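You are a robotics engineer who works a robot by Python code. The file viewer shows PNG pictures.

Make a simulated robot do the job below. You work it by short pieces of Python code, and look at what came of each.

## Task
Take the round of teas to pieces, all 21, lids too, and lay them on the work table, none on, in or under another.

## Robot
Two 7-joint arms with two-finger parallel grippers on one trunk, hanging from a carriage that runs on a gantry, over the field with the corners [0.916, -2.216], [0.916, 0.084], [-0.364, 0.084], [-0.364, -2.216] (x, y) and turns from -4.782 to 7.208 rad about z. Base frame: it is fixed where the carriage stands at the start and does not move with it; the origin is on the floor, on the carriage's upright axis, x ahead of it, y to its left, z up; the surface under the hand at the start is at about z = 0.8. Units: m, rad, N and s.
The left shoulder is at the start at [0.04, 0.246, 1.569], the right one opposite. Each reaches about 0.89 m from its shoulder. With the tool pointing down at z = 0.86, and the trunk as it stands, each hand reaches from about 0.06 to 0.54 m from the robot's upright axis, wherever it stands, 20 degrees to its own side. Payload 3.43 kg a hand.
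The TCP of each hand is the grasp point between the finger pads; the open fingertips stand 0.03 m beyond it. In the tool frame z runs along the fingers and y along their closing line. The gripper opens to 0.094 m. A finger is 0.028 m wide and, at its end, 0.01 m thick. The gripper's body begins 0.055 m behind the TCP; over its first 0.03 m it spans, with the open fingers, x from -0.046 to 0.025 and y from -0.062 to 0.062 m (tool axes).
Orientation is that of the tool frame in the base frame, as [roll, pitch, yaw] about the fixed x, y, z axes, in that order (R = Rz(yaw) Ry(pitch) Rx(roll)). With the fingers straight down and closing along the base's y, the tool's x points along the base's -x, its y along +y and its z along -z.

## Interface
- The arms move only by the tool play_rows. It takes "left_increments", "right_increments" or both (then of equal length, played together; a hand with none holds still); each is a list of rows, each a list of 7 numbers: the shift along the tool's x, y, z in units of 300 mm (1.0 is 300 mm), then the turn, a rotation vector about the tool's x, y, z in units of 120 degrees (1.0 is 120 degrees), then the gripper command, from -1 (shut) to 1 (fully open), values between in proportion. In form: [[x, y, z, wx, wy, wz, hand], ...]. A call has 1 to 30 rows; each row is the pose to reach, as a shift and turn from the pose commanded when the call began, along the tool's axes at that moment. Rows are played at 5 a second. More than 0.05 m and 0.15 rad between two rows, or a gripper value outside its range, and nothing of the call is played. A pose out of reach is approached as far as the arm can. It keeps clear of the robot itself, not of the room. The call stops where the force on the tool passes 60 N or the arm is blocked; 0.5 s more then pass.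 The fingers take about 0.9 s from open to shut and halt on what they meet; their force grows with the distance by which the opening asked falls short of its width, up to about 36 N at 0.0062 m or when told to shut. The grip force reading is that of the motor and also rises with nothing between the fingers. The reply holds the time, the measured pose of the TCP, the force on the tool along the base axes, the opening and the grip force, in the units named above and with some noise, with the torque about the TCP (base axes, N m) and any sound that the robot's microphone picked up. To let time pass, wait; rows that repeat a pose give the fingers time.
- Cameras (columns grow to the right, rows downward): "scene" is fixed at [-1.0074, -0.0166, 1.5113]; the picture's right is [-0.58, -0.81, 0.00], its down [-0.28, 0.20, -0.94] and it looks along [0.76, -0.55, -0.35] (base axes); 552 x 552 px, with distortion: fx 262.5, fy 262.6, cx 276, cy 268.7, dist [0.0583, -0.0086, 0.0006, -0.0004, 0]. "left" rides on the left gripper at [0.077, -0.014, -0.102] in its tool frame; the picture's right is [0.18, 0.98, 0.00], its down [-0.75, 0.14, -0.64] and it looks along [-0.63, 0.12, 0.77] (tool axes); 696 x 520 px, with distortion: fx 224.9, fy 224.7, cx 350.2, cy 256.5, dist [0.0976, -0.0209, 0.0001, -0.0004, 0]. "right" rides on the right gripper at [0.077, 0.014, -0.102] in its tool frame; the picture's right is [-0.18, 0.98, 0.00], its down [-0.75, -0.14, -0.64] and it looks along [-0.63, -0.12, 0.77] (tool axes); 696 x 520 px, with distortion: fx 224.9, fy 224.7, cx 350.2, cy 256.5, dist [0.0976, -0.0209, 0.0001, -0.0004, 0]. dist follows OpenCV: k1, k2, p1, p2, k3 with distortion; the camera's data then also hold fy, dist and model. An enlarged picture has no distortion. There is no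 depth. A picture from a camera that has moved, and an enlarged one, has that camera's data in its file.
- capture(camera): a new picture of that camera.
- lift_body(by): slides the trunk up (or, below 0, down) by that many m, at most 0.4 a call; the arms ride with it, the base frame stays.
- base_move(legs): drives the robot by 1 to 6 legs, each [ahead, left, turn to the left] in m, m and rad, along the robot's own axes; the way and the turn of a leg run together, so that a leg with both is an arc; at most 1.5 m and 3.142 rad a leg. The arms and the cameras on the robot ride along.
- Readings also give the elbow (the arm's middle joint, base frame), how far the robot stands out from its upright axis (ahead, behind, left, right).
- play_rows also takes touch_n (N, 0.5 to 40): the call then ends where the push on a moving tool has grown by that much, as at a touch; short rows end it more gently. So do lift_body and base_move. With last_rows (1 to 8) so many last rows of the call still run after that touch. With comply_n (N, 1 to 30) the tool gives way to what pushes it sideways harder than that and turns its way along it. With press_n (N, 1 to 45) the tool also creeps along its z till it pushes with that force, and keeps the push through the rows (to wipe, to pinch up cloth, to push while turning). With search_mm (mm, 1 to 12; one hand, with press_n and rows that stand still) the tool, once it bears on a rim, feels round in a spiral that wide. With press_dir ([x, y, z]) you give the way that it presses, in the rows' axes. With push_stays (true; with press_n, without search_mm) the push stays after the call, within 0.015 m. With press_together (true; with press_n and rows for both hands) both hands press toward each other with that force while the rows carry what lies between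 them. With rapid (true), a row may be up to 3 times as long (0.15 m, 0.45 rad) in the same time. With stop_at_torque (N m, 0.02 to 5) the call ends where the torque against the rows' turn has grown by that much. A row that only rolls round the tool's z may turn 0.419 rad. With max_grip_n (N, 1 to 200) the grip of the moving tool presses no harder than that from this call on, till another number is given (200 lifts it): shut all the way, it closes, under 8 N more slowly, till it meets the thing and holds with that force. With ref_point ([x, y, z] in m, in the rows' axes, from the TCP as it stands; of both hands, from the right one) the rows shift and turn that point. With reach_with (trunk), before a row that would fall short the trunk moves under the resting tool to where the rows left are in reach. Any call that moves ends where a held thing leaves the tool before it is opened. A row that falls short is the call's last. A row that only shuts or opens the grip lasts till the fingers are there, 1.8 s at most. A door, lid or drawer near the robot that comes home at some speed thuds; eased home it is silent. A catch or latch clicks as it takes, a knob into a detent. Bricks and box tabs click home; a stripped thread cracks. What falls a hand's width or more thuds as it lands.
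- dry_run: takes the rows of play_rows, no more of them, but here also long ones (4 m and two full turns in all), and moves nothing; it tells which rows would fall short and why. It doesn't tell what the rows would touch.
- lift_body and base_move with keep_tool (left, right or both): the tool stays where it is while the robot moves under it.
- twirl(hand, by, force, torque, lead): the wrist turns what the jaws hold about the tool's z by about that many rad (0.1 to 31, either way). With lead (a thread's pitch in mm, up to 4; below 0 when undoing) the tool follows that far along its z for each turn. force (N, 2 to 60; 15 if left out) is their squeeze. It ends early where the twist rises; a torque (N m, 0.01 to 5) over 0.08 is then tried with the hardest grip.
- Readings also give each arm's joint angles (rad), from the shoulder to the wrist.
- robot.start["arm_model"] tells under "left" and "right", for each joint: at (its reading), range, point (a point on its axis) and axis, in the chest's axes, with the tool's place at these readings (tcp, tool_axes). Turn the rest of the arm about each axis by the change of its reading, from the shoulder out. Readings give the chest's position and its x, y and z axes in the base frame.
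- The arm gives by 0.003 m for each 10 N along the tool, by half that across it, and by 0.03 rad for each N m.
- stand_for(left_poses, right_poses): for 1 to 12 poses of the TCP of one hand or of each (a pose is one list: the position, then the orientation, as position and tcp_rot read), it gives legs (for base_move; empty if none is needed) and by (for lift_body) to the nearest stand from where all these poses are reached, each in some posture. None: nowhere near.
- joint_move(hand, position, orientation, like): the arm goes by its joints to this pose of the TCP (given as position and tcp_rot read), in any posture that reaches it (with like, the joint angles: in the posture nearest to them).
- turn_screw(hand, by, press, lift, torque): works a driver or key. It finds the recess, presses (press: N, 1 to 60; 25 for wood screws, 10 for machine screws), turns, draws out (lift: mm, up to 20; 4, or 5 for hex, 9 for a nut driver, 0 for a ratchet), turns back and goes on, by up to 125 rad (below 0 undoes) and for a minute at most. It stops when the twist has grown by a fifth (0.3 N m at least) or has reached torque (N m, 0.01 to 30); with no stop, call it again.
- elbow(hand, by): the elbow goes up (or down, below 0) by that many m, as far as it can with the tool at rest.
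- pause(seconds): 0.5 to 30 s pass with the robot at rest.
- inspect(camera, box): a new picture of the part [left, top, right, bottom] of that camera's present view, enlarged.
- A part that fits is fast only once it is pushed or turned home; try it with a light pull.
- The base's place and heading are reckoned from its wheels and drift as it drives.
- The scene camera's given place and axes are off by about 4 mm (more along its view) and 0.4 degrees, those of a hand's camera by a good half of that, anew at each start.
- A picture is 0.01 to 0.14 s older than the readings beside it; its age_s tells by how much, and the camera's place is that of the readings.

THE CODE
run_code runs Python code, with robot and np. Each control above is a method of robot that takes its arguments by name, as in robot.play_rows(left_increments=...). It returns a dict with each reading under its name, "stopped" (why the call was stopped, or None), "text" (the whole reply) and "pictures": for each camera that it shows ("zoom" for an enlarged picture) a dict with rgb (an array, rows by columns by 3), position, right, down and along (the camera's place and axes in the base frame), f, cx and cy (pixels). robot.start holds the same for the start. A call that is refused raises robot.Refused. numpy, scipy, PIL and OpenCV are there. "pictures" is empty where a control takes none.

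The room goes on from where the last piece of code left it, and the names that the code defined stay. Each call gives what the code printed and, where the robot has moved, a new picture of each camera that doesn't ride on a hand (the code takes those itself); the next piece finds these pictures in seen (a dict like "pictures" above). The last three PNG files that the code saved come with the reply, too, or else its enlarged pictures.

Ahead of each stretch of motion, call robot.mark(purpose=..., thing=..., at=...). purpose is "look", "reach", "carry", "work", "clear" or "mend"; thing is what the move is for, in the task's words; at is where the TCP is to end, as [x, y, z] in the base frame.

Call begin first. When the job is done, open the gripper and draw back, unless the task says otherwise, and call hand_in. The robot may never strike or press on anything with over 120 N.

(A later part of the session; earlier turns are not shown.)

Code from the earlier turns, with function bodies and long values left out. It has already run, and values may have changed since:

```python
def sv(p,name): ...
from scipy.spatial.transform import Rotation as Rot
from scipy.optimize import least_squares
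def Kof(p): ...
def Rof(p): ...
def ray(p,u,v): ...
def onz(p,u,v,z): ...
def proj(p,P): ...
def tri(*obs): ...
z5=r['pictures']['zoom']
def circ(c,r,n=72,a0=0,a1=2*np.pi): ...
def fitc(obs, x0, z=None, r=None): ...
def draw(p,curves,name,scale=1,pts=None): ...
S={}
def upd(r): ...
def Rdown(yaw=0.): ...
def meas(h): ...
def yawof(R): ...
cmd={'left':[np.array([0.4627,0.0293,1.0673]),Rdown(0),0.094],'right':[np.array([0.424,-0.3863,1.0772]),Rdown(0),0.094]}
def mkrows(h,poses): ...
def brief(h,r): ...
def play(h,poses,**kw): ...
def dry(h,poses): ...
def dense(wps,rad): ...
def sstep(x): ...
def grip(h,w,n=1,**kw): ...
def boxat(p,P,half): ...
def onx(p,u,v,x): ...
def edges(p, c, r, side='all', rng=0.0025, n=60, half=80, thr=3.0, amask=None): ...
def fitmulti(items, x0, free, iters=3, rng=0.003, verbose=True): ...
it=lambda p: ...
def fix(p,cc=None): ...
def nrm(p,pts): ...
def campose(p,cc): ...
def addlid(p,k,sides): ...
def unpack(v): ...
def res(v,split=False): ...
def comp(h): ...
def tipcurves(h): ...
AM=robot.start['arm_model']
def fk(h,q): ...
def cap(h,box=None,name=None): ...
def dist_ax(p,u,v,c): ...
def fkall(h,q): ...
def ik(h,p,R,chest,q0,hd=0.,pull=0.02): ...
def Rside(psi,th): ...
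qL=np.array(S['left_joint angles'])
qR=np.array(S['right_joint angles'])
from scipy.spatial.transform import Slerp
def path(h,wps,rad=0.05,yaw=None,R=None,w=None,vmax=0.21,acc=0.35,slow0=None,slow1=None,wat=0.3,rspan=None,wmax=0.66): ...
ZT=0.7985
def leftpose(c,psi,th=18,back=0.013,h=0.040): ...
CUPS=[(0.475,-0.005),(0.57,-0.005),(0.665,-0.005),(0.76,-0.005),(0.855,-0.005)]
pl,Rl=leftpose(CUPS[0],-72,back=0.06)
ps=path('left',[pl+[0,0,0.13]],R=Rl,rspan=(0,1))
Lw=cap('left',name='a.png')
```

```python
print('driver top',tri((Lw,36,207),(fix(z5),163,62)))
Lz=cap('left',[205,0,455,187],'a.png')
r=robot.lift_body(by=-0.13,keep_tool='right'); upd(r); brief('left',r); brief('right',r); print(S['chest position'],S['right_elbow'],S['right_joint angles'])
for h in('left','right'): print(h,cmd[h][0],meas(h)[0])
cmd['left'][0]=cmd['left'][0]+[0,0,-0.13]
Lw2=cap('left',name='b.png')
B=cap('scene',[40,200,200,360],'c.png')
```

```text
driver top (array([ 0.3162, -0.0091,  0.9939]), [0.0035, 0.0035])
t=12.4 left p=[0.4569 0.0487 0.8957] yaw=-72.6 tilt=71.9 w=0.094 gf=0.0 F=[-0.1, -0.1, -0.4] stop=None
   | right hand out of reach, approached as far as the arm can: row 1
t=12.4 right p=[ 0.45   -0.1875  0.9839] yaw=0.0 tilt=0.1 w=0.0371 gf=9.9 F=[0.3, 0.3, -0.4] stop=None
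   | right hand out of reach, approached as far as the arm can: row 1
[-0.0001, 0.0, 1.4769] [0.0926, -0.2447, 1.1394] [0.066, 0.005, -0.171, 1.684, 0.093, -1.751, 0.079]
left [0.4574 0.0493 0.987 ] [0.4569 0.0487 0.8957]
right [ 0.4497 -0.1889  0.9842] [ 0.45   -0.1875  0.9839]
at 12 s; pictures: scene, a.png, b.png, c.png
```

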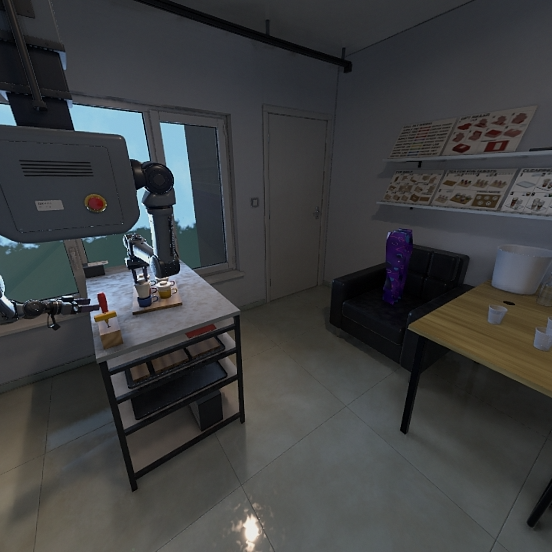

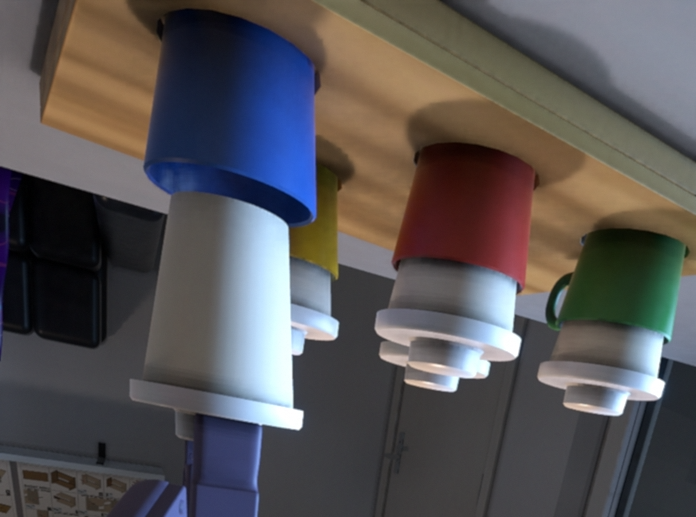

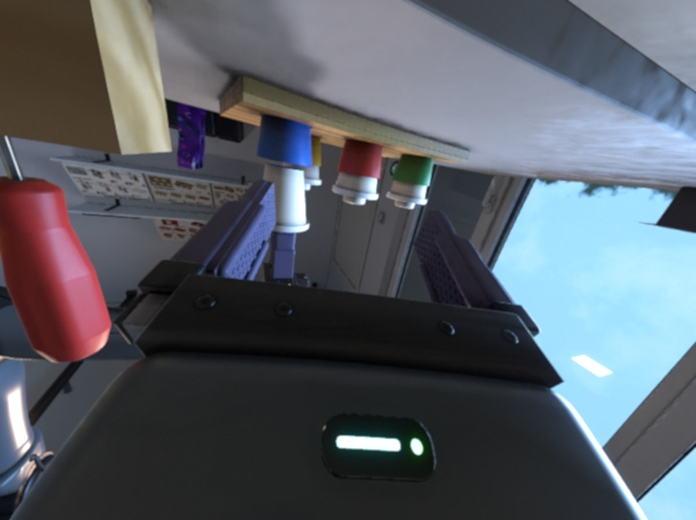

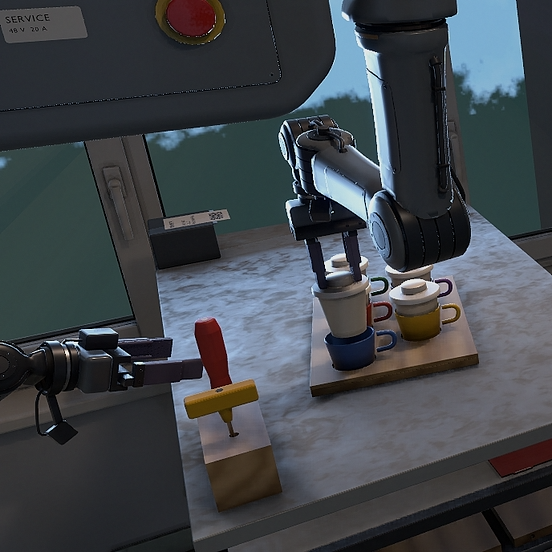

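```python
cmd['left'][0]=np.array([0.4574,0.0493,0.8955]); cmd['right'][0]=np.array([0.4499,-0.188,0.984])
for psi in (-72,-60):
    pl,Rl=leftpose(CUPS[0],psi)
    ps=path('left',[pl-0.04*Rl[:,2],pl],R=Rl); print('L',psi,len(ps),dry('left',ps))
YU=np.radians(80.4)
for yaw in (0,YU):
    ps=path('right',[[0.475,-0.06,0.99],[0.475,-0.005,0.95],[0.475,-0.005,0.914]],yaw=yaw); print('R',yaw,len(ps),dry('right',ps))
    for p in ([0.448,-0.188,1.0],[0.448,-0.188,1.02],[0.448,-0.188,1.05],[0.3,-0.188,0.95],[0.3,-0.188,0.99],[0.25,-0.25,0.93]):
        print('  ',p,dry('right',[(cmd['right'][0],Rdown(yaw),0.),(p,Rdown(yaw),0.)]))
# geometry from the side views
Lz2=cap('left',[200,60,470,262],'a.png')
c=[0.4488,-0.1875]
for nm,a,b in (('lid bottom',(130,380),(303,410)),('lid top',(131,400),(302,429)),('cup top',(143,378),(294,404)),('cup low',(171,197),(289,228)),('holder rim',(145,168),(316,217)),('holder low',(163,35),(315,80))):
    l,r_=dist_ax(Lz,*a,c),dist_ax(Lz,*b,c); print(nm,'dia',round(abs(l[0]-r_[0]),4),'off',round((l[0]+r_[0])/2,4),'z',round(l[1],4),round(r_[1],4))
```

```text
L -72 5 every row is in reach
L -60 5 every row is in reach
R 0 9 every row is in reach
   [0.448, -0.188, 1.0] every row is in reach
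   [0.448, -0.188, 1.02] every row is in reach
   [0.448, -0.188, 1.05] right hand would fall short: row 2 (row 2: the arm would meet the robot's body; short by 0.022 m and 0.0 rad; another posture of the arm reaches the last pose; with reach_with the robot looks for a place from which the rows are in reach)
   [0.3, -0.188, 0.95] every row is in reach
   [0.3, -0.188, 0.99] every row is in reach
   [0.25, -0.25, 0.93] every row is in reach
R 1.4032447186034411 14 every row is in reach
   [0.448, -0.188, 1.0] every row is in reach
   [0.448, -0.188, 1.02] every row is in reach
   [0.448, -0.188, 1.05] every row is in reach
   [0.3, -0.188, 0.95] every row is in reach
   [0.3, -0.188, 0.99] every row is in reach
   [0.25, -0.25, 0.93] every row is in reach
lid bottom dia 0.0775 off 0.0006 z 0.9459 0.9451
lid top dia 0.0774 off 0.0011 z 0.9541 0.9536
cup top dia 0.0677 off 0.001 z 0.9441 0.9432
cup low dia 0.0488 off 0.001 z 0.8738 0.8737
holder rim dia 0.07 off 0.0015 z 0.8667 0.8675
holder low dia 0.0587 off 0.0014 z 0.823 0.8213
at 12 s; pictures: scene, a.png
```

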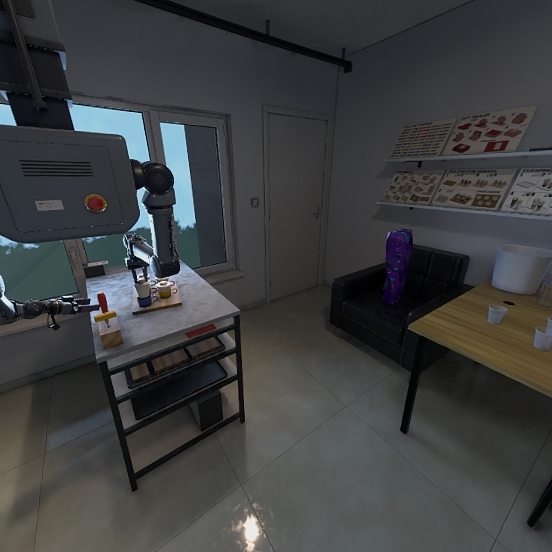

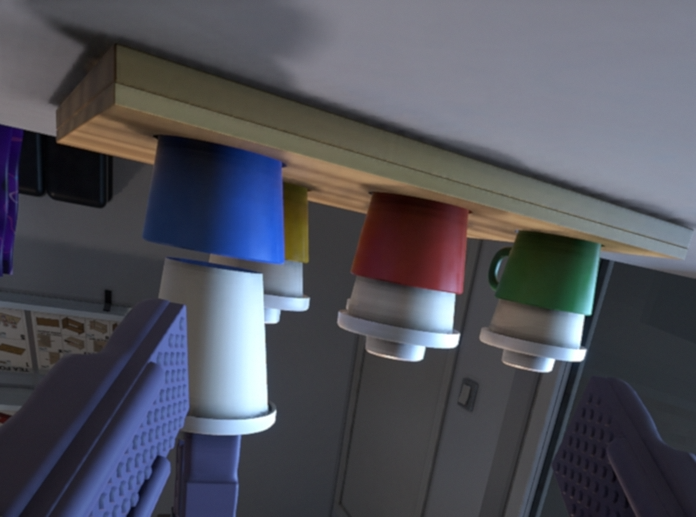

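```python
def stretch(h,ps,n):
    if len(ps)==n: return ps
    P=[cmd[h][0]]+[p for p,_,_ in ps]; sl=Slerp(np.arange(len(P)),Rot.from_matrix([cmd[h][1]]+[R for _,R,_ in ps])); P=np.array(P)
    ts=np.linspace(0,len(ps),n+1)[1:]
    return [(np.array([np.interp(t,np.arange(len(P)),P[:,k]) for k in range(3)]),sl(t).as_matrix(),ps[min(len(ps)-1,int(np.ceil(t))-1)][2]) for t in ts]
def after(h,r,pose):
    p,R,w=pose; pm,Rm=meas(h)
    if r['stopped'] or np.linalg.norm(pm-p)>0.005: cmd[h]=[pm,np.array(R) if Rot.from_matrix(Rm.T@R).magnitude()<0.025 else Rm,w]
    else: cmd[h]=[np.array(p,float),np.array(R),w]
def brief(h,r,extra=True):
    p,R=meas(h)
    print(f"t={r['time']} {h} p={p} err={np.round((p-cmd[h][0])*1000,1)} yaw={np.degrees(yawof(R)):.1f} tilt={np.degrees(np.arccos(min(1,-R[2,2]))):.1f} w={r[h+'_gripper_width']} gf={r[h+'_grip_force']} F={r[h+'_ft_force']} H={S['chest position'][2]} stop={r['stopped']}")
    std=('time','left_','right_','trunk travel','robot x','stands out','chest ','left joints allow','right joints allow')
    if extra:
        for l in r['text'].split('\n'):
            if l.strip() and not l.startswith(std): print('   |',l)
def play(h,poses,**kw):
    assert len(poses)<=30,len(poses)
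    r=robot.play_rows(**{h+'_increments':mkrows(h,poses)},**kw); upd(r); after(h,r,poses[-1]); brief(h,r); return r
def play2(pl_,pr_,**kw):
    assert len(pl_)==len(pr_)<=30
    r=robot.play_rows(left_increments=mkrows('left',pl_),right_increments=mkrows('right',pr_),**kw); upd(r)
    after('left',r,pl_[-1]); after('right',r,pr_[-1]); brief('left',r,False); brief('right',r); return r
def dry2(pl_,pr_): return robot.dry_run(left_increments=mkrows('left',pl_),right_increments=mkrows('right',pr_))['text']
def mark(purpose,thing,at): robot.mark(purpose=purpose,thing=thing,at=[round(float(x),4) for x in at])
c=CUPS[0]
pr_=path('right',[[0.452,-0.17,0.995],[c[0],c[1]-0.004,0.985],[c[0],c[1],0.920]],rad=[0.02,0.06],yaw=YU,slow1=(0.015,0.05))
pl,Rl=leftpose(c,-68)
pl_=path('left',[pl-0.045*Rl[:,2],pl],R=Rl,rad=0.03)
n=len(pr_); pl_=stretch('left',pl_,n-4); pl_=pl_+[pl_[-1]]*4
print(n,dry2(pl_,pr_))
mark('carry','lidded cup of the blue tea',[c[0],c[1],0.913])
r=play2(pl_,pr_)
A=cap('left',[220,60,490,290],'a.png'); B=cap('scene',[60,255,150,345],'b.png'); C=cap('right',name='c.png')
```

```text
15 every row is in reach
t=15.9 left p=[0.4702 0.0067 0.8416] err=[-0.2  0.2 -0.9] yaw=-68.3 tilt=72.3 w=0.094 gf=0.0 F=[0.0, 0.9, 0.7] H=1.4764 stop=None
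t=15.9 right p=[ 0.4741 -0.0049  0.9196] err=[-0.9  0.1 -0.4] yaw=80.6 tilt=0.3 w=0.0371 gf=9.7 F=[0.3, -0.9, 0.0] H=1.4764 stop=None
at 16 s; pictures: scene, a.png, b.png, c.png
```

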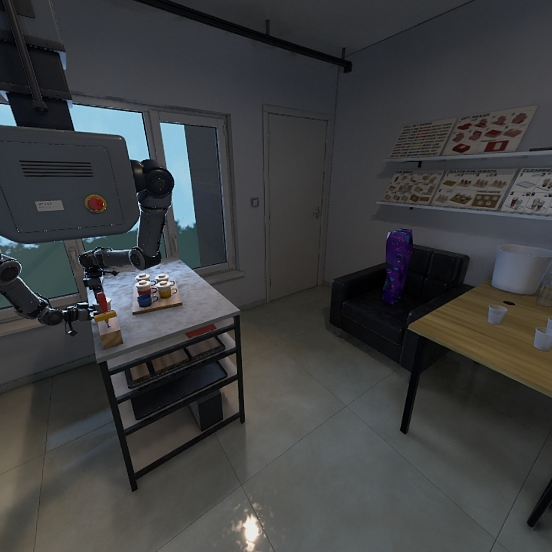

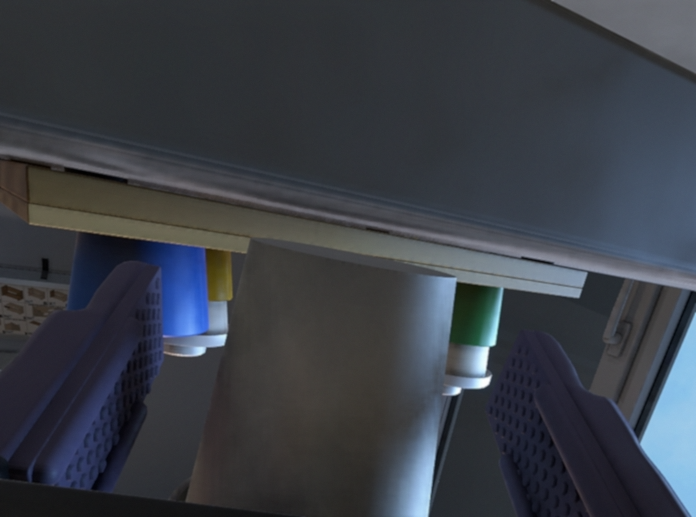

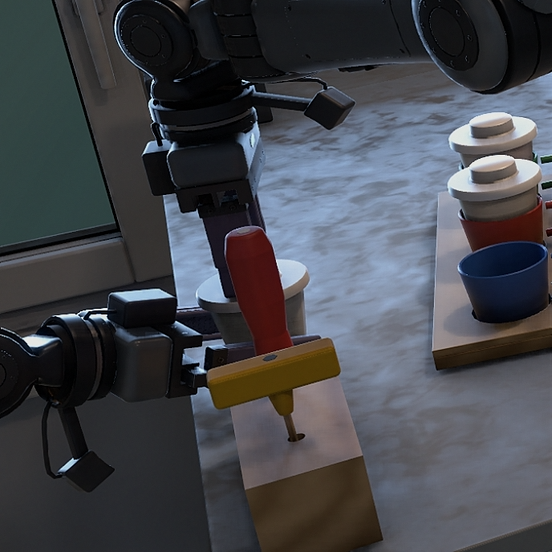

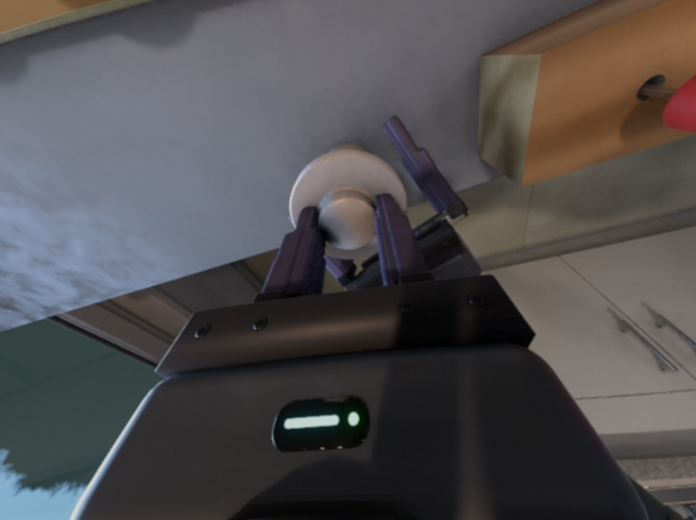

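```python
p0=cmd['right'][0].copy()
ps=[(p0+[0,0,-0.002*(i+1)],cmd['right'][1],0.0) for i in range(7)]
r=play('right',ps,touch_n=2.5)
A=cap('left',[220,60,490,290],'a.png')
def cupfit(p,ptsL,ptsR,c0,zb):
    def f(v):
        out=[]
        for sg,pts in((1,ptsL),(-1,ptsR)):
            for u,w in pts:
                d,z=dist_ax(p,u,w,v[:2]); out.append(abs(d)-(0.0245+(z-zb)*0.136))
        return np.r_[out,(v[:2]-np.array(c0))*0.1]
    s=least_squares(f,c0); return s.x,s.fun
C=cap('right',[270,110,450,260],'c.png')
```

```text
t=17.9 right p=[ 0.4746 -0.0053  0.9113] err=[0. 0. 0.] yaw=80.3 tilt=0.1 w=0.0371 gf=10.0 F=[0.5, -0.7, 1.0] H=1.4763 stop=stopped in row 7 (right hand): the force on the tool changed by as much as was asked; the commanded pose now lies on the row's line, as far along as the tool got
   | stopped in row 7 (right hand): the force on the tool changed by as much as was asked; the commanded pose now lies on the row's line, as far along as the tool got
at 18 s; pictures: scene, a.png, c.png
```

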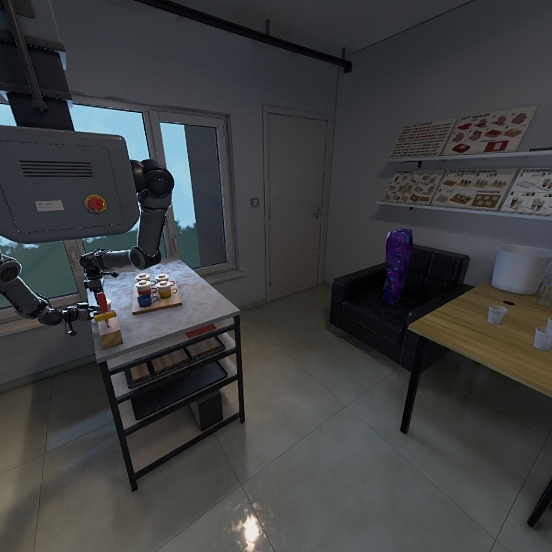

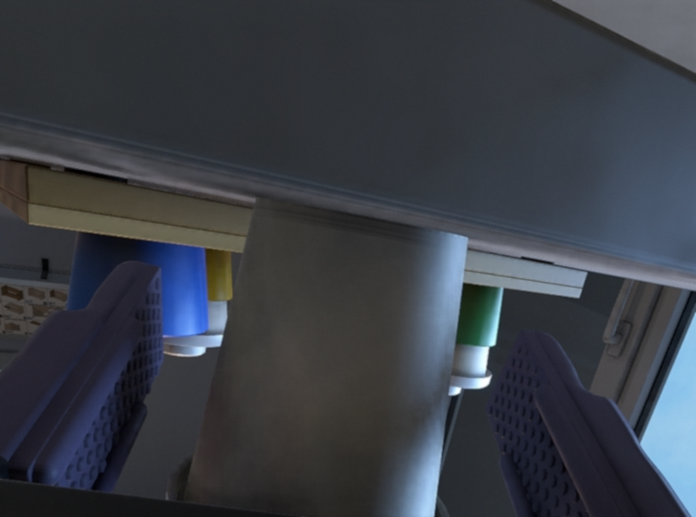

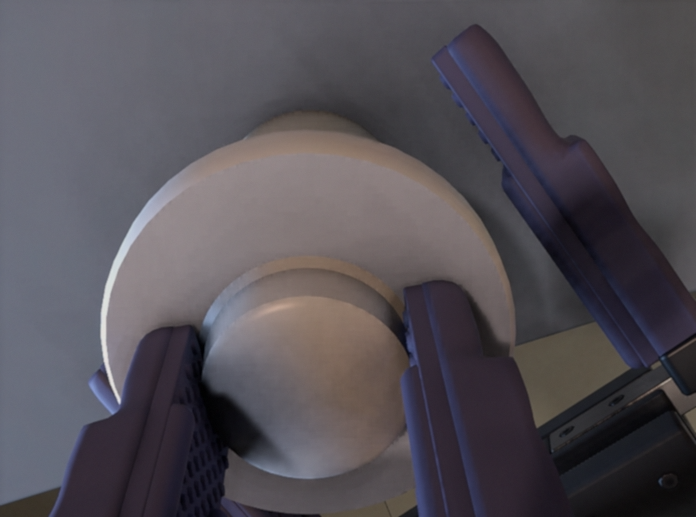

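```python
cxy,e=cupfit(A,[(252,215),(225,335),(186,490)],[(466,250),(455,350),(437,500)],CUPS[0],0.798); print(cxy,e)
pm,Rm=meas('left'); print('in left tool frame',Rm.T@(np.r_[cxy,0.838]-pm))
x=fitmulti([(C,0,0.0384,(-100,-60)),(C,-0.0085,0.0384,(-60,60)),(C,0,0.0384,(160,200))],dict(x=0.475,y=-0.005,z=0.8785),['x','y'])
print('by right cam',Rm.T@(np.r_[x['x'],x['y'],0.838]-pm))
draw(A,tipcurves('left')+[circ([*cxy,0.798],0.0245)],'a.png',1.3)
draw(C,tipcurves('left')+tipcurves('right')+[circ([x['x'],x['y'],x['z']],0.0384)],'b.png',1.3)
```

```text
[ 0.4768 -0.0103] [-0.     -0.0004  0.0003 -0.0001  0.     -0.0001  0.0002 -0.0005]
in left tool frame [-0.0022 -0.0003  0.0186]
{'x': 0.4749, 'y': -0.0053, 'z': 0.8785} [(24, 0.09), (30, 0.09), (6, 0.0)]
by right cam [-0.0005 -0.0002  0.0135]
at 18 s; pictures: a.png, b.png
```

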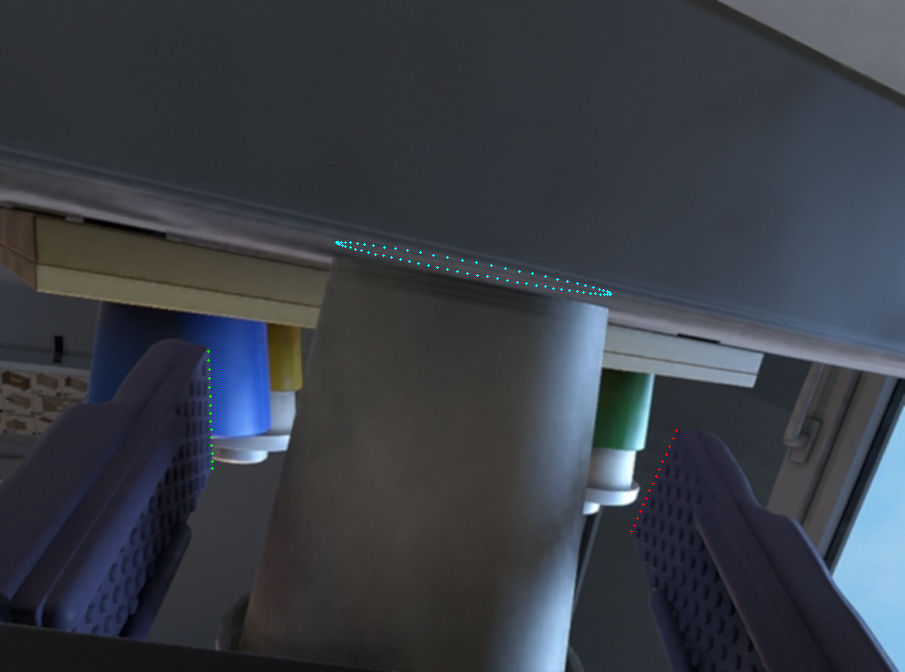

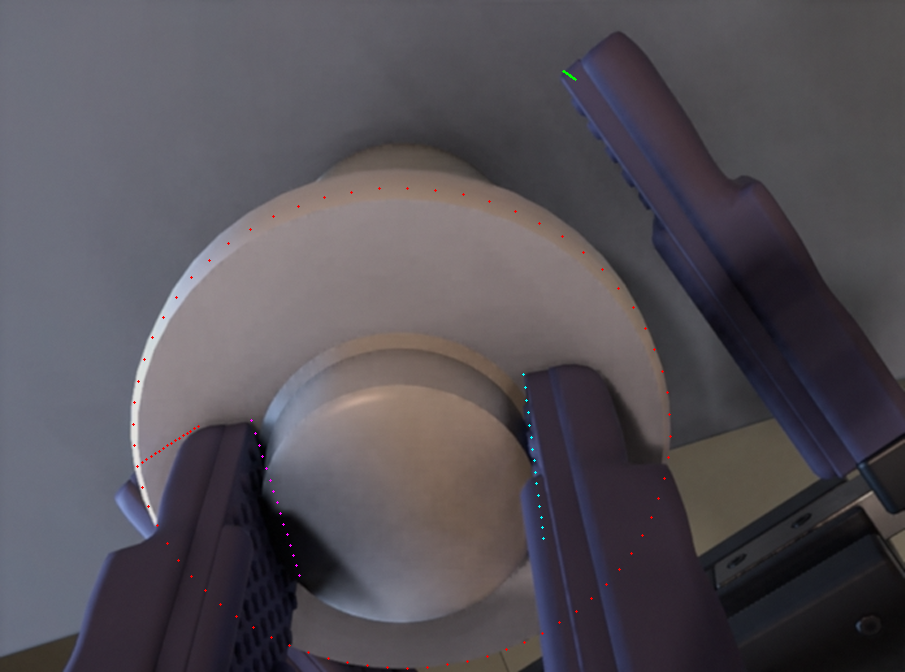

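```python
mark('work','cup of the blue tea: hold it',cmd['left'][0])
r=play2([(cmd['left'][0],cmd['left'][1],0.0)],[(cmd['right'][0],cmd['right'][1],0.0)],max_grip_n=18)
p0=cmd['right'][0].copy()
mark('work','lid of the blue tea: pull it off',p0+[0,0,0.022])
ps=path('right',[p0+[0,0,0.022]],vmax=0.05,slow0=(0.01,0.02))
r=play('right',ps); brief('left',r,False)
A=cap('left',[220,60,490,290],'a.png'); B=cap('scene',[70,275,120,325],'b.png'); C=cap('right',[270,110,450,260],'c.png')
```

```text
t=20.1 left p=[0.4701 0.0064 0.8418] err=[-0.3 -0.1 -0.7] yaw=-68.6 tilt=72.4 w=0.058 gf=12.3 F=[-2.1, -2.0, 1.2] H=1.4764 stop=None
t=20.1 right p=[ 0.475  -0.005   0.9114] err=[0.4 0.3 0.1] yaw=80.3 tilt=0.2 w=0.0368 gf=17.4 F=[2.0, 1.7, -0.3] H=1.4764 stop=None
t=21.8 right p=[ 0.475  -0.0058  0.9325] err=[ 0.4 -0.5 -0.8] yaw=80.3 tilt=0.1 w=0.0368 gf=17.1 F=[1.0, 0.1, -0.4] H=1.4764 stop=None
   | heard: pop
t=21.8 left p=[0.4701 0.007  0.842 ] err=[-0.3  0.5 -0.5] yaw=-68.3 tilt=72.5 w=0.0499 gf=15.0 F=[0.7, 0.0, 0.4] H=1.4764 stop=None
at 22 s; pictures: scene, a.png, b.png, c.png
```

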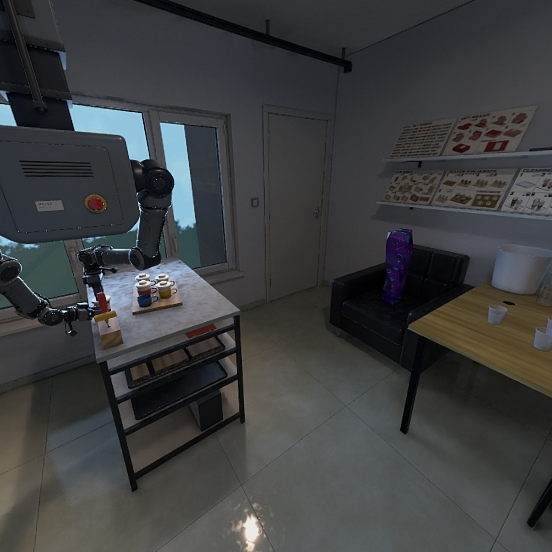

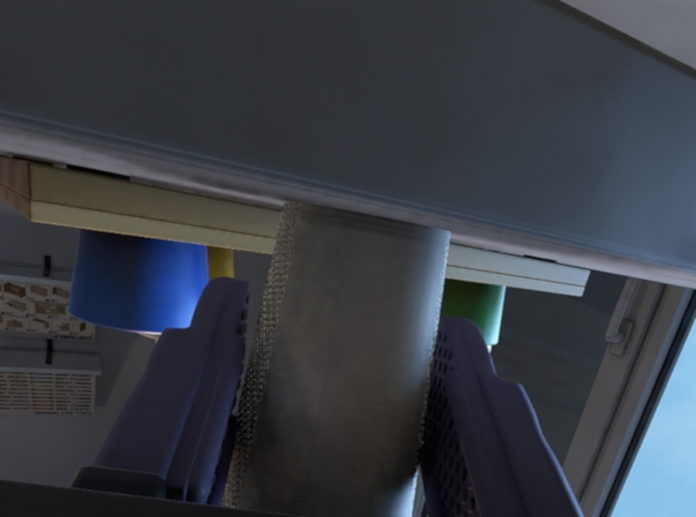

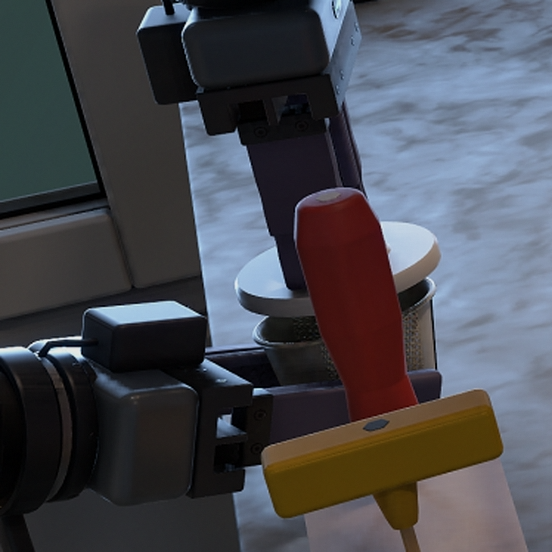

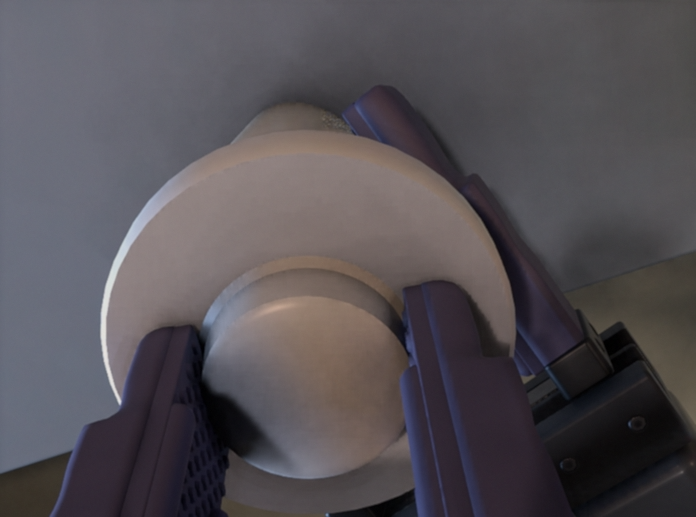

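```python
mark('clear','cup of the blue tea',cmd['left'][0])
r=grip('left',0.088)
print(r['text'])
A=cap('left',[220,60,490,290],'a.png'); B=cap('scene',[80,285,112,317],'b.png'); C=cap('right',[270,110,450,260],'c.png')
```

```text
t=22.5 left p=[0.47   0.008  0.8395] err=[-0.4  1.5 -3. ] yaw=-68.3 tilt=72.5 w=0.0875 gf=0.0 F=[-0.1, -0.2, 0.6] H=1.4763 stop=None
time: 22.5
left_position: [0.47, 0.008, 0.8395]
left_tcp_rot: [-3.139, 1.265, 1.95]
left_ft_force: [-0.1, -0.2, 0.6]
left_mean force: [0.02, -0.18, 1.43]
left_wrist_torque: [0.0, 0.0, 0.01]
left_gripper_width: 0.0875
left_grip_force: 0.0
left_joint angles: [0.529, 0.044, -0.84, 0.262, -0.702, 0.702, -0.188]
left_elbow: [0.2283, 0.2396, 1.1925]
right_position: [0.4749, -0.0057, 0.9325]
right_tcp_rot: [-3.141, 0.001, -1.74]
right_ft_force: [-0.1, 0.5, 0.1]
right_mean force: [0.06, 0.19, -0.02]
right_wrist_torque: [0.06, 0.0, -0.02]
right_gripper_width: 0.0368
right_grip_force: 17.1
right_joint angles: [0.309, -0.134, -0.438, 1.203, -0.384, -1.532, -0.562]
right_elbow: [0.1705, -0.1862, 1.1661]
left joints allow a turn about the tool's z of: [4.363, -3.142]
trunk travel left (down, up): [-0.629, 0.152]
robot x, y, heading: [-0.0016, 0.0021, 0.0]
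stands out: [0.532, 0.094, 0.319, 0.311]
chest position: [-0.0007, 0.001, 1.4763]
chest axes: [[1.0, 0.0, 0.0], [0.0, 1.0, 0.0], [0.0, 0.0, 1.0]]
at 23 s; pictures: scene, a.png, b.png, c.png
```

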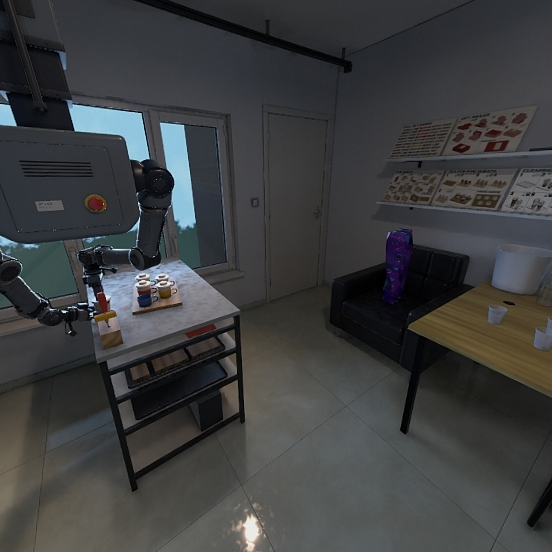

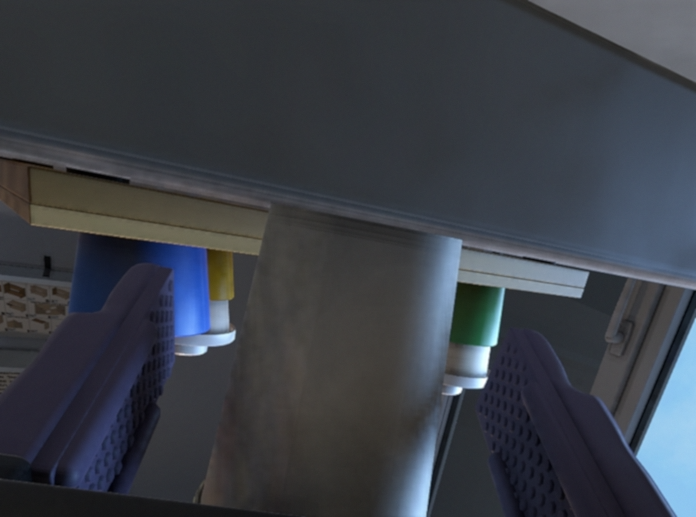

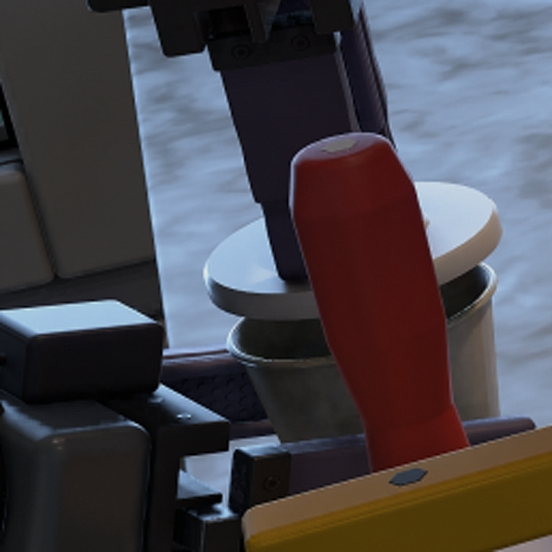

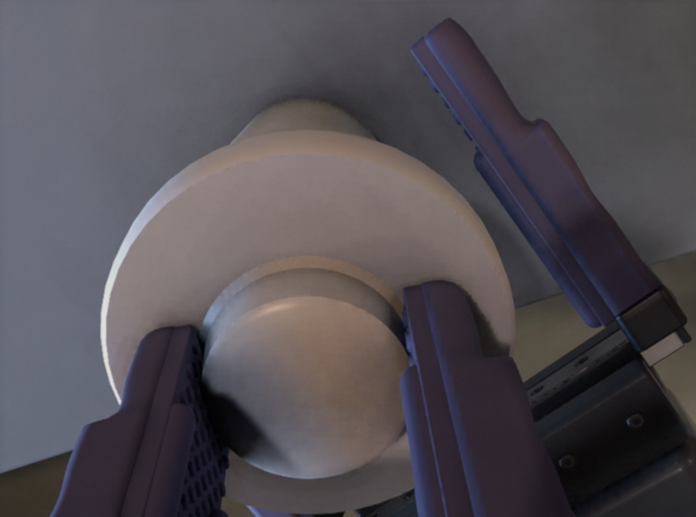

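```python
LID1=np.array([0.30,-0.165])
mark('carry','lid of the blue tea',[*LID1,0.84])
ps=path('right',[[0.465,-0.12,0.94],[LID1[0],LID1[1],0.925],[*LID1,0.850]],rad=[0.08,0.06],slow1=(0.01,0.05))
print(len(ps),dry('right',ps))
r=play('right',ps)
p0=cmd['right'][0].copy()
r=play('right',[(p0+[0,0,-0.003*(i+1)],cmd['right'][1],0.0) for i in range(6)],touch_n=2.5)
A=cap('left',[220,60,490,290],'a.png'); B=cap('scene',[80,285,112,317],'b.png'); C=cap('right',name='c.png')
```

```text
12 every row is in reach
t=25.4 right p=[ 0.3001 -0.1654  0.8495] err=[ 0.1 -0.4 -0.5] yaw=80.3 tilt=0.2 w=0.0368 gf=17.5 F=[-0.2, -0.3, 0.2] H=1.4764 stop=None
t=27.0 right p=[ 0.3007 -0.1653  0.838 ] err=[0. 0. 0.] yaw=80.3 tilt=0.1 w=0.0368 gf=17.1 F=[0.6, 0.8, 0.9] H=1.4763 stop=stopped in row 6 (right hand): the force on the tool changed by as much as was asked; the commanded pose now lies on the row's line, as far along as the tool got
   | stopped in row 6 (right hand): the force on the tool changed by as much as was asked; the commanded pose now lies on the row's line, as far along as the tool got
at 27 s; pictures: scene, a.png, b.png, c.png
```

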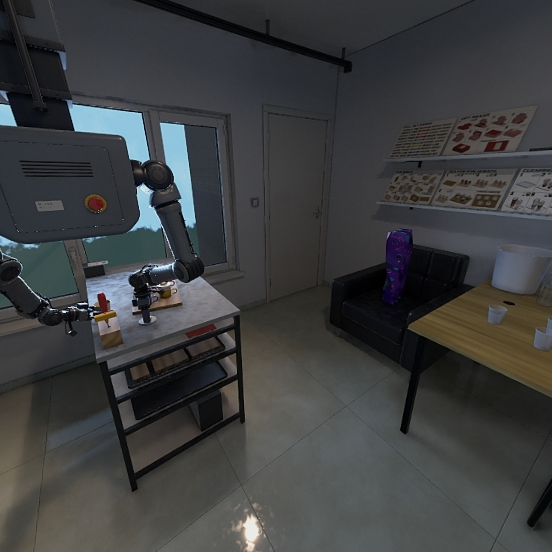

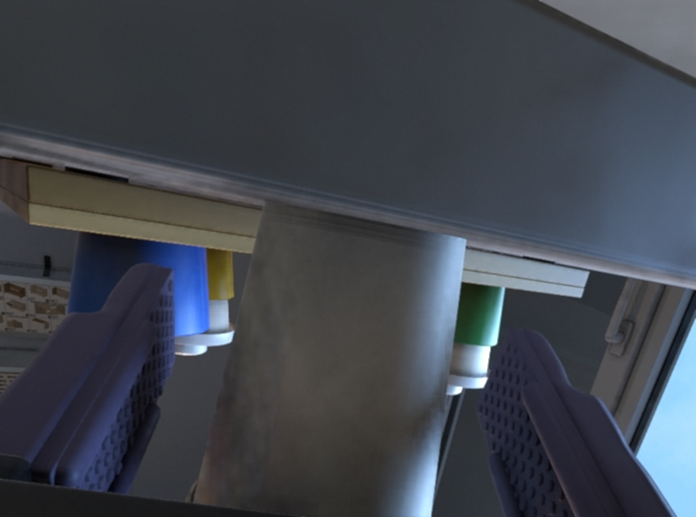

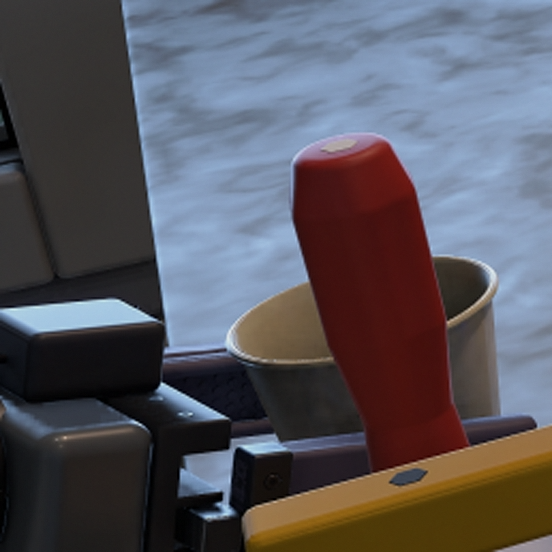

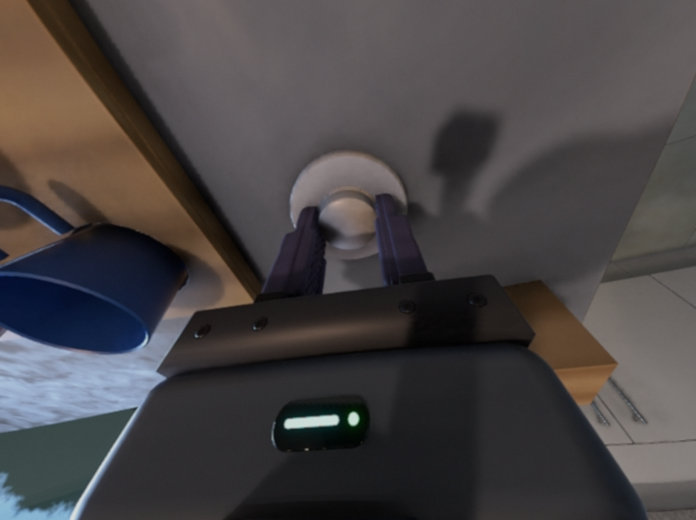

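```python
p0=cmd['right'][0].copy()
mark('clear','lid of the blue tea',p0+[0,0,0.03])
r=grip('right',0.052)
c=CUPS[0]
mark('reach','inner piece of the blue tea',[c[0],c[1]-0.01,0.96])
ps=path('right',[p0+[0,0,0.09],[0.45,-0.13,0.955],[c[0],c[1],0.96]],rad=[0.06,0.08],slow0=(0.01,0.06))
print(len(ps),dry('right',ps))
r=play('right',ps)
C0=cap('right',name='a.png'); C=cap('right',boxat(C0,[*c,0.85],70),'b.png')
A=cap('left',[220,60,490,290],'c.png')
```

```text
t=27.8 right p=[ 0.2998 -0.1665  0.8387] err=[-0.9 -1.2  0.7] yaw=80.3 tilt=0.1 w=0.0519 gf=0.0 F=[0.2, -0.8, 0.5] H=1.4764 stop=None
12 every row is in reach
t=30.5 right p=[ 0.4745 -0.0048  0.9603] err=[-0.5  0.2  0.3] yaw=80.3 tilt=0.1 w=0.0519 gf=0.0 F=[-0.8, 0.1, 0.5] H=1.4764 stop=None
at 31 s; pictures: scene, a.png, b.png, c.png
```

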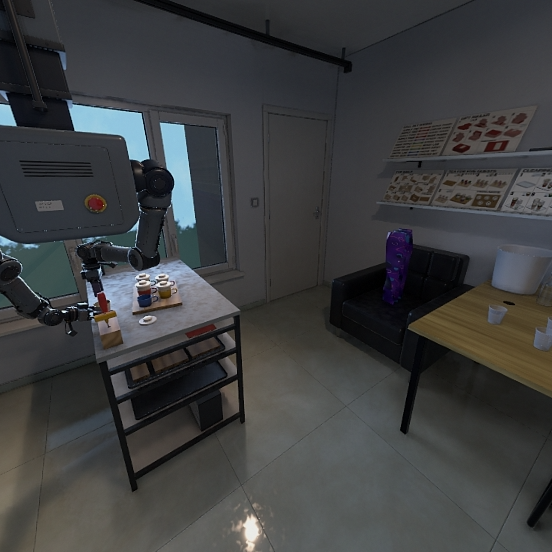

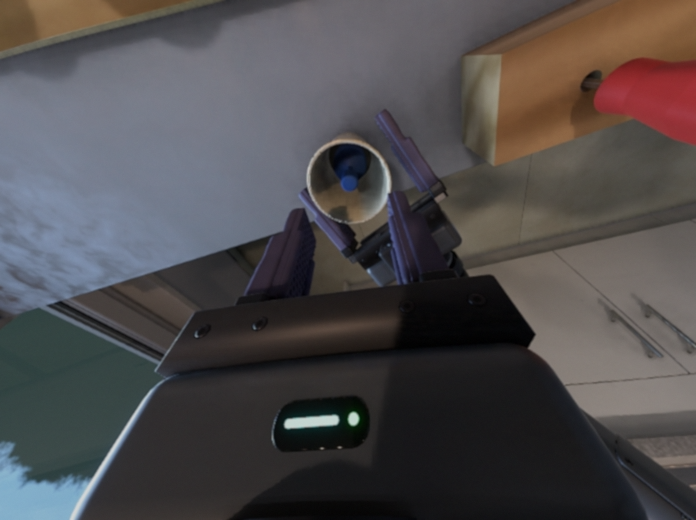

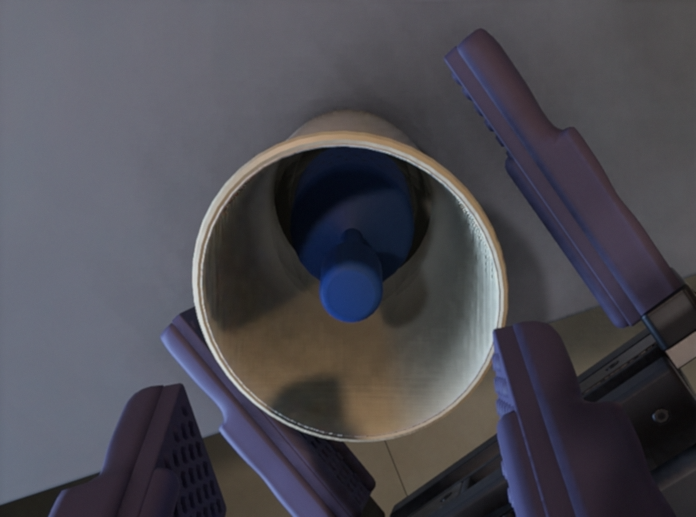

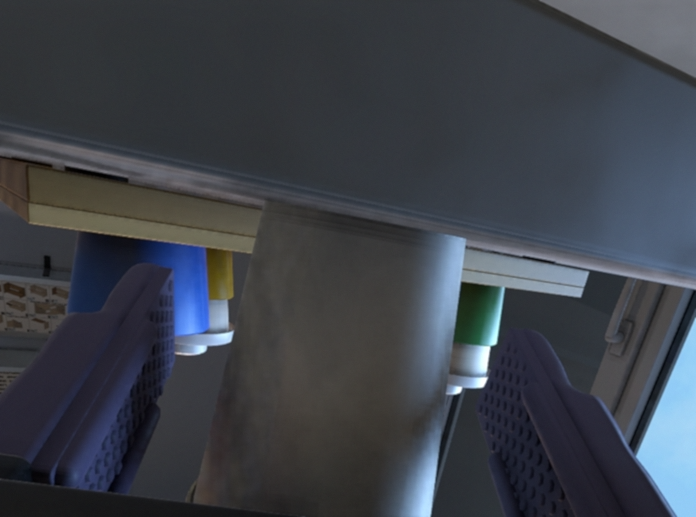

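```python
rim=[(193,275),(205,215),(245,163),(300,137),(352,131),(410,143),(465,182),(497,235),(508,290),(480,378),(430,422),(360,442),(300,432),(240,392),(205,335)]
cf,e=fitc([(C,rim)],[0.475,-0.005,0.875,0.035],z=0.875); print('rim',cf,e)
def onaxis(p,u,v,c):
    d,z=dist_ax(p,u,v,c); return round(d,4),round(z,4)
print('knob top centre',onaxis(C,351,294,cf))
print('stem foot',onaxis(C,353,237,cf))
print('body top centre',onaxis(C,354,222,cf))
Cz=cap('right',[322,138,378,198],'a.png')
B=cap('scene',[88,295,116,323],'b.png')
zk=onaxis(C,351,294,cf)[1]; print('knob dia',np.linalg.norm(onz(C,320,292,zk)-onz(C,382,292,zk)))
zb=onaxis(C,354,222,cf)[1]; print('body dia',np.linalg.norm(onz(C,291,222,zb)-onz(C,417,222,zb)))
draw(C,[circ(cf,cf[3])],'c.png',1.3)
```

```text
rim [ 0.4755 -0.0029  0.875   0.0357] 0.0005786941470525274
knob top centre (0.0001, 0.8692)
stem foot (0.0004, 0.8308)
body top centre (0.0006, 0.8188)
knob dia 0.014344098799694997
body dia 0.03491873324212015
at 31 s; pictures: a.png, b.png, c.png
```

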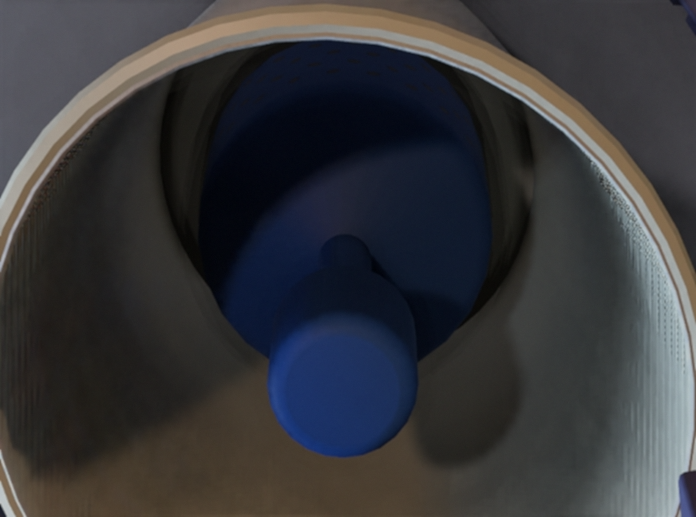

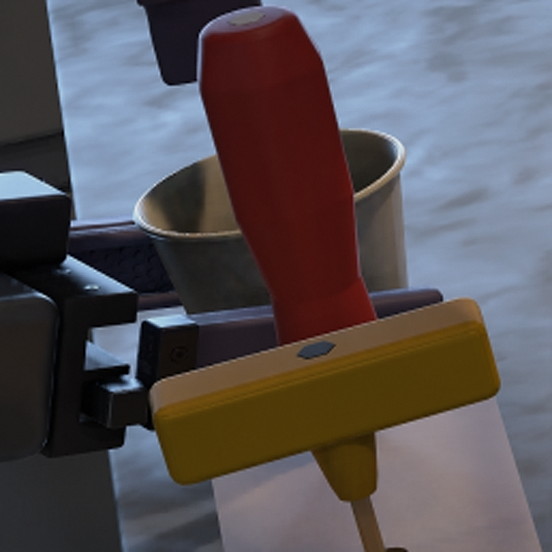

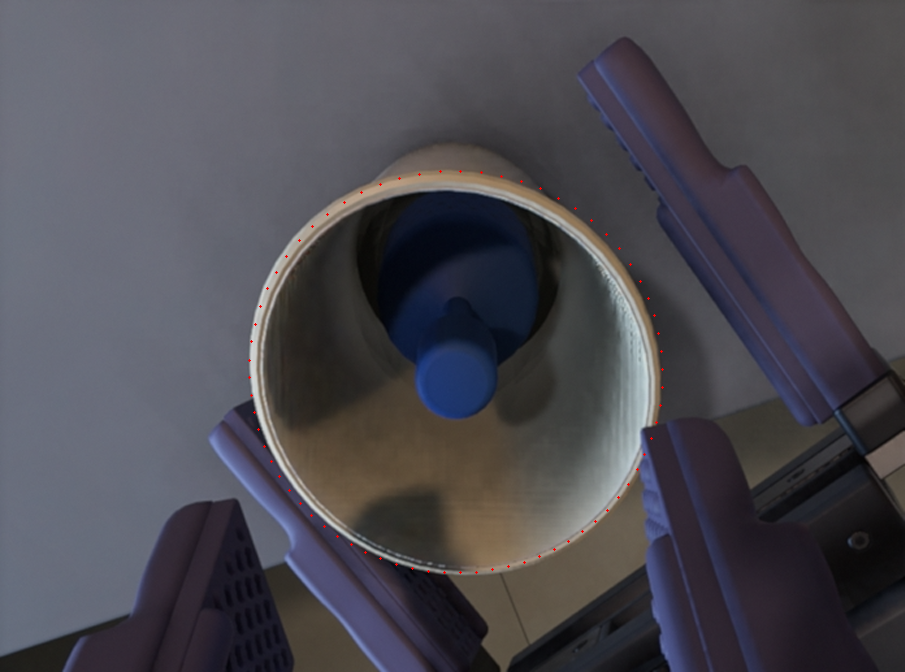

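```python
C1=C
mark('reach','infuser of the blue tea',[0.4755,-0.003,0.884])
ps=path('right',[[0.4755,-0.003,0.912]],w=0.025,wat=0,vmax=0.08)
r=play('right',ps)
C2=cap('right',[290,135,410,255],'a.png')
```

```text
t=32.0 right p=[ 0.4757 -0.0028  0.9122] err=[0.2 0.2 0.2] yaw=80.2 tilt=0.3 w=0.0273 gf=0.0 F=[0.0, -0.2, -1.0] H=1.4764 stop=None
at 32 s; pictures: scene, a.png
```

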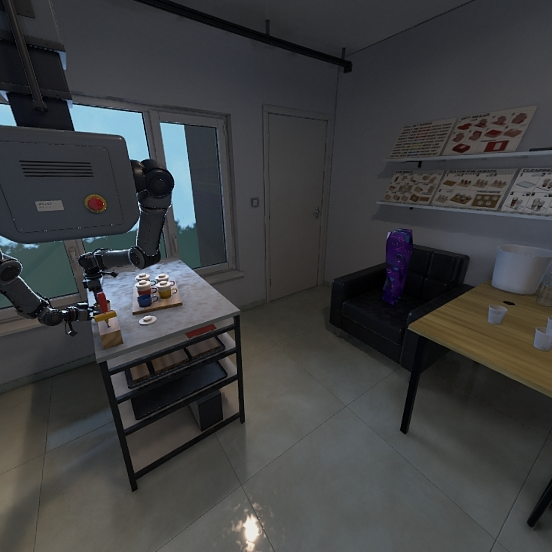

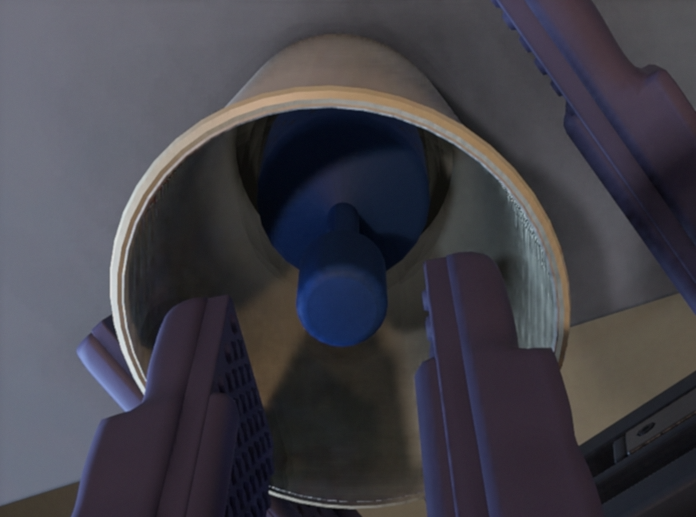

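```python
kt,e=tri((C1,351,294),(C2,342,307)); print('knob top',kt,e)
print('stem foot',tri((C1,353,237),(C2,344,215)))
print('dia',np.linalg.norm(onz(C2,297,303,kt[2])-onz(C2,387,303,kt[2])))
print('knob near bottom edge',onz(C2,343,231,kt[2]-0.015),onz(C2,343,231,kt[2]-0.018),onz(C2,343,231,kt[2]-0.012))
rim2=[(111,290),(122,215),(165,148),(240,101),(330,85),(420,100),(500,155),(555,240),(571,310),(290,500),(350,508),(410,502),(135,380)]
print(fitc([(C1,rim),(C2,rim2)],[0.475,-0.005,0.875,0.035]))
```

```text
knob top [ 0.4765 -0.0009  0.8636] [0.0003, 0.0003]
stem foot (array([ 0.4753, -0.0033,  0.832 ]), [0.0003, 0.0003])
dia 0.01486811453045425
knob near bottom edge [ 0.4743 -0.0072  0.8486] [ 0.4748 -0.006   0.8456] [ 0.4738 -0.0084  0.8516]
(array([ 0.4758, -0.0031,  0.875 ,  0.0357]), 0.0007015012166854404)
at 32 s; pictures: none, as the robot has not moved
```

```python
tg=np.array([0.476,-0.0025,0.882])
mark('reach','infuser of the blue tea',tg)
r=play('right',path('right',[tg],w=0.0215,wat=0,vmax=0.06))
r=grip('right',0.0,max_grip_n=10)
C3=cap('right',[290,135,410,255],'a.png')
assert 0.009<S['right_gripper_width']<0.017
INF1=np.array([0.285,-0.265])
mark('carry','infuser of the blue tea',[*INF1,0.88])
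ps=path('right',[tg+[0,0,0.115],[0.42,-0.15,0.99],[*INF1,0.965],[*INF1,0.888]],rad=[0.03,0.08,0.06],slow0=(0.015,0.06),slow1=(0.01,0.05))
print(len(ps),dry('right',ps))
r=play('right',ps)
C4=cap('right',name='b.png'); B=cap('scene',[80,270,190,350],'c.png')
```

```text
t=33.0 right p=[ 0.4748 -0.0033  0.8818] err=[-1.2 -0.8 -0.2] yaw=80.2 tilt=0.3 w=0.0219 gf=0.1 F=[-0.1, 0.1, 0.0] H=1.4764 stop=None
t=34.2 right p=[ 0.475  -0.0033  0.8819] err=[-1.  -0.8 -0.1] yaw=80.2 tilt=0.2 w=0.0141 gf=9.5 F=[-0.2, 0.0, 0.3] H=1.4764 stop=None
16 every row is in reach
t=37.9 right p=[ 0.2835 -0.2669  0.8882] err=[-1.5 -1.9  0.2] yaw=80.3 tilt=0.1 w=0.0141 gf=9.6 F=[0.7, -0.5, 0.5] H=1.4764 stop=None
at 38 s; pictures: scene, a.png, b.png, c.png
```

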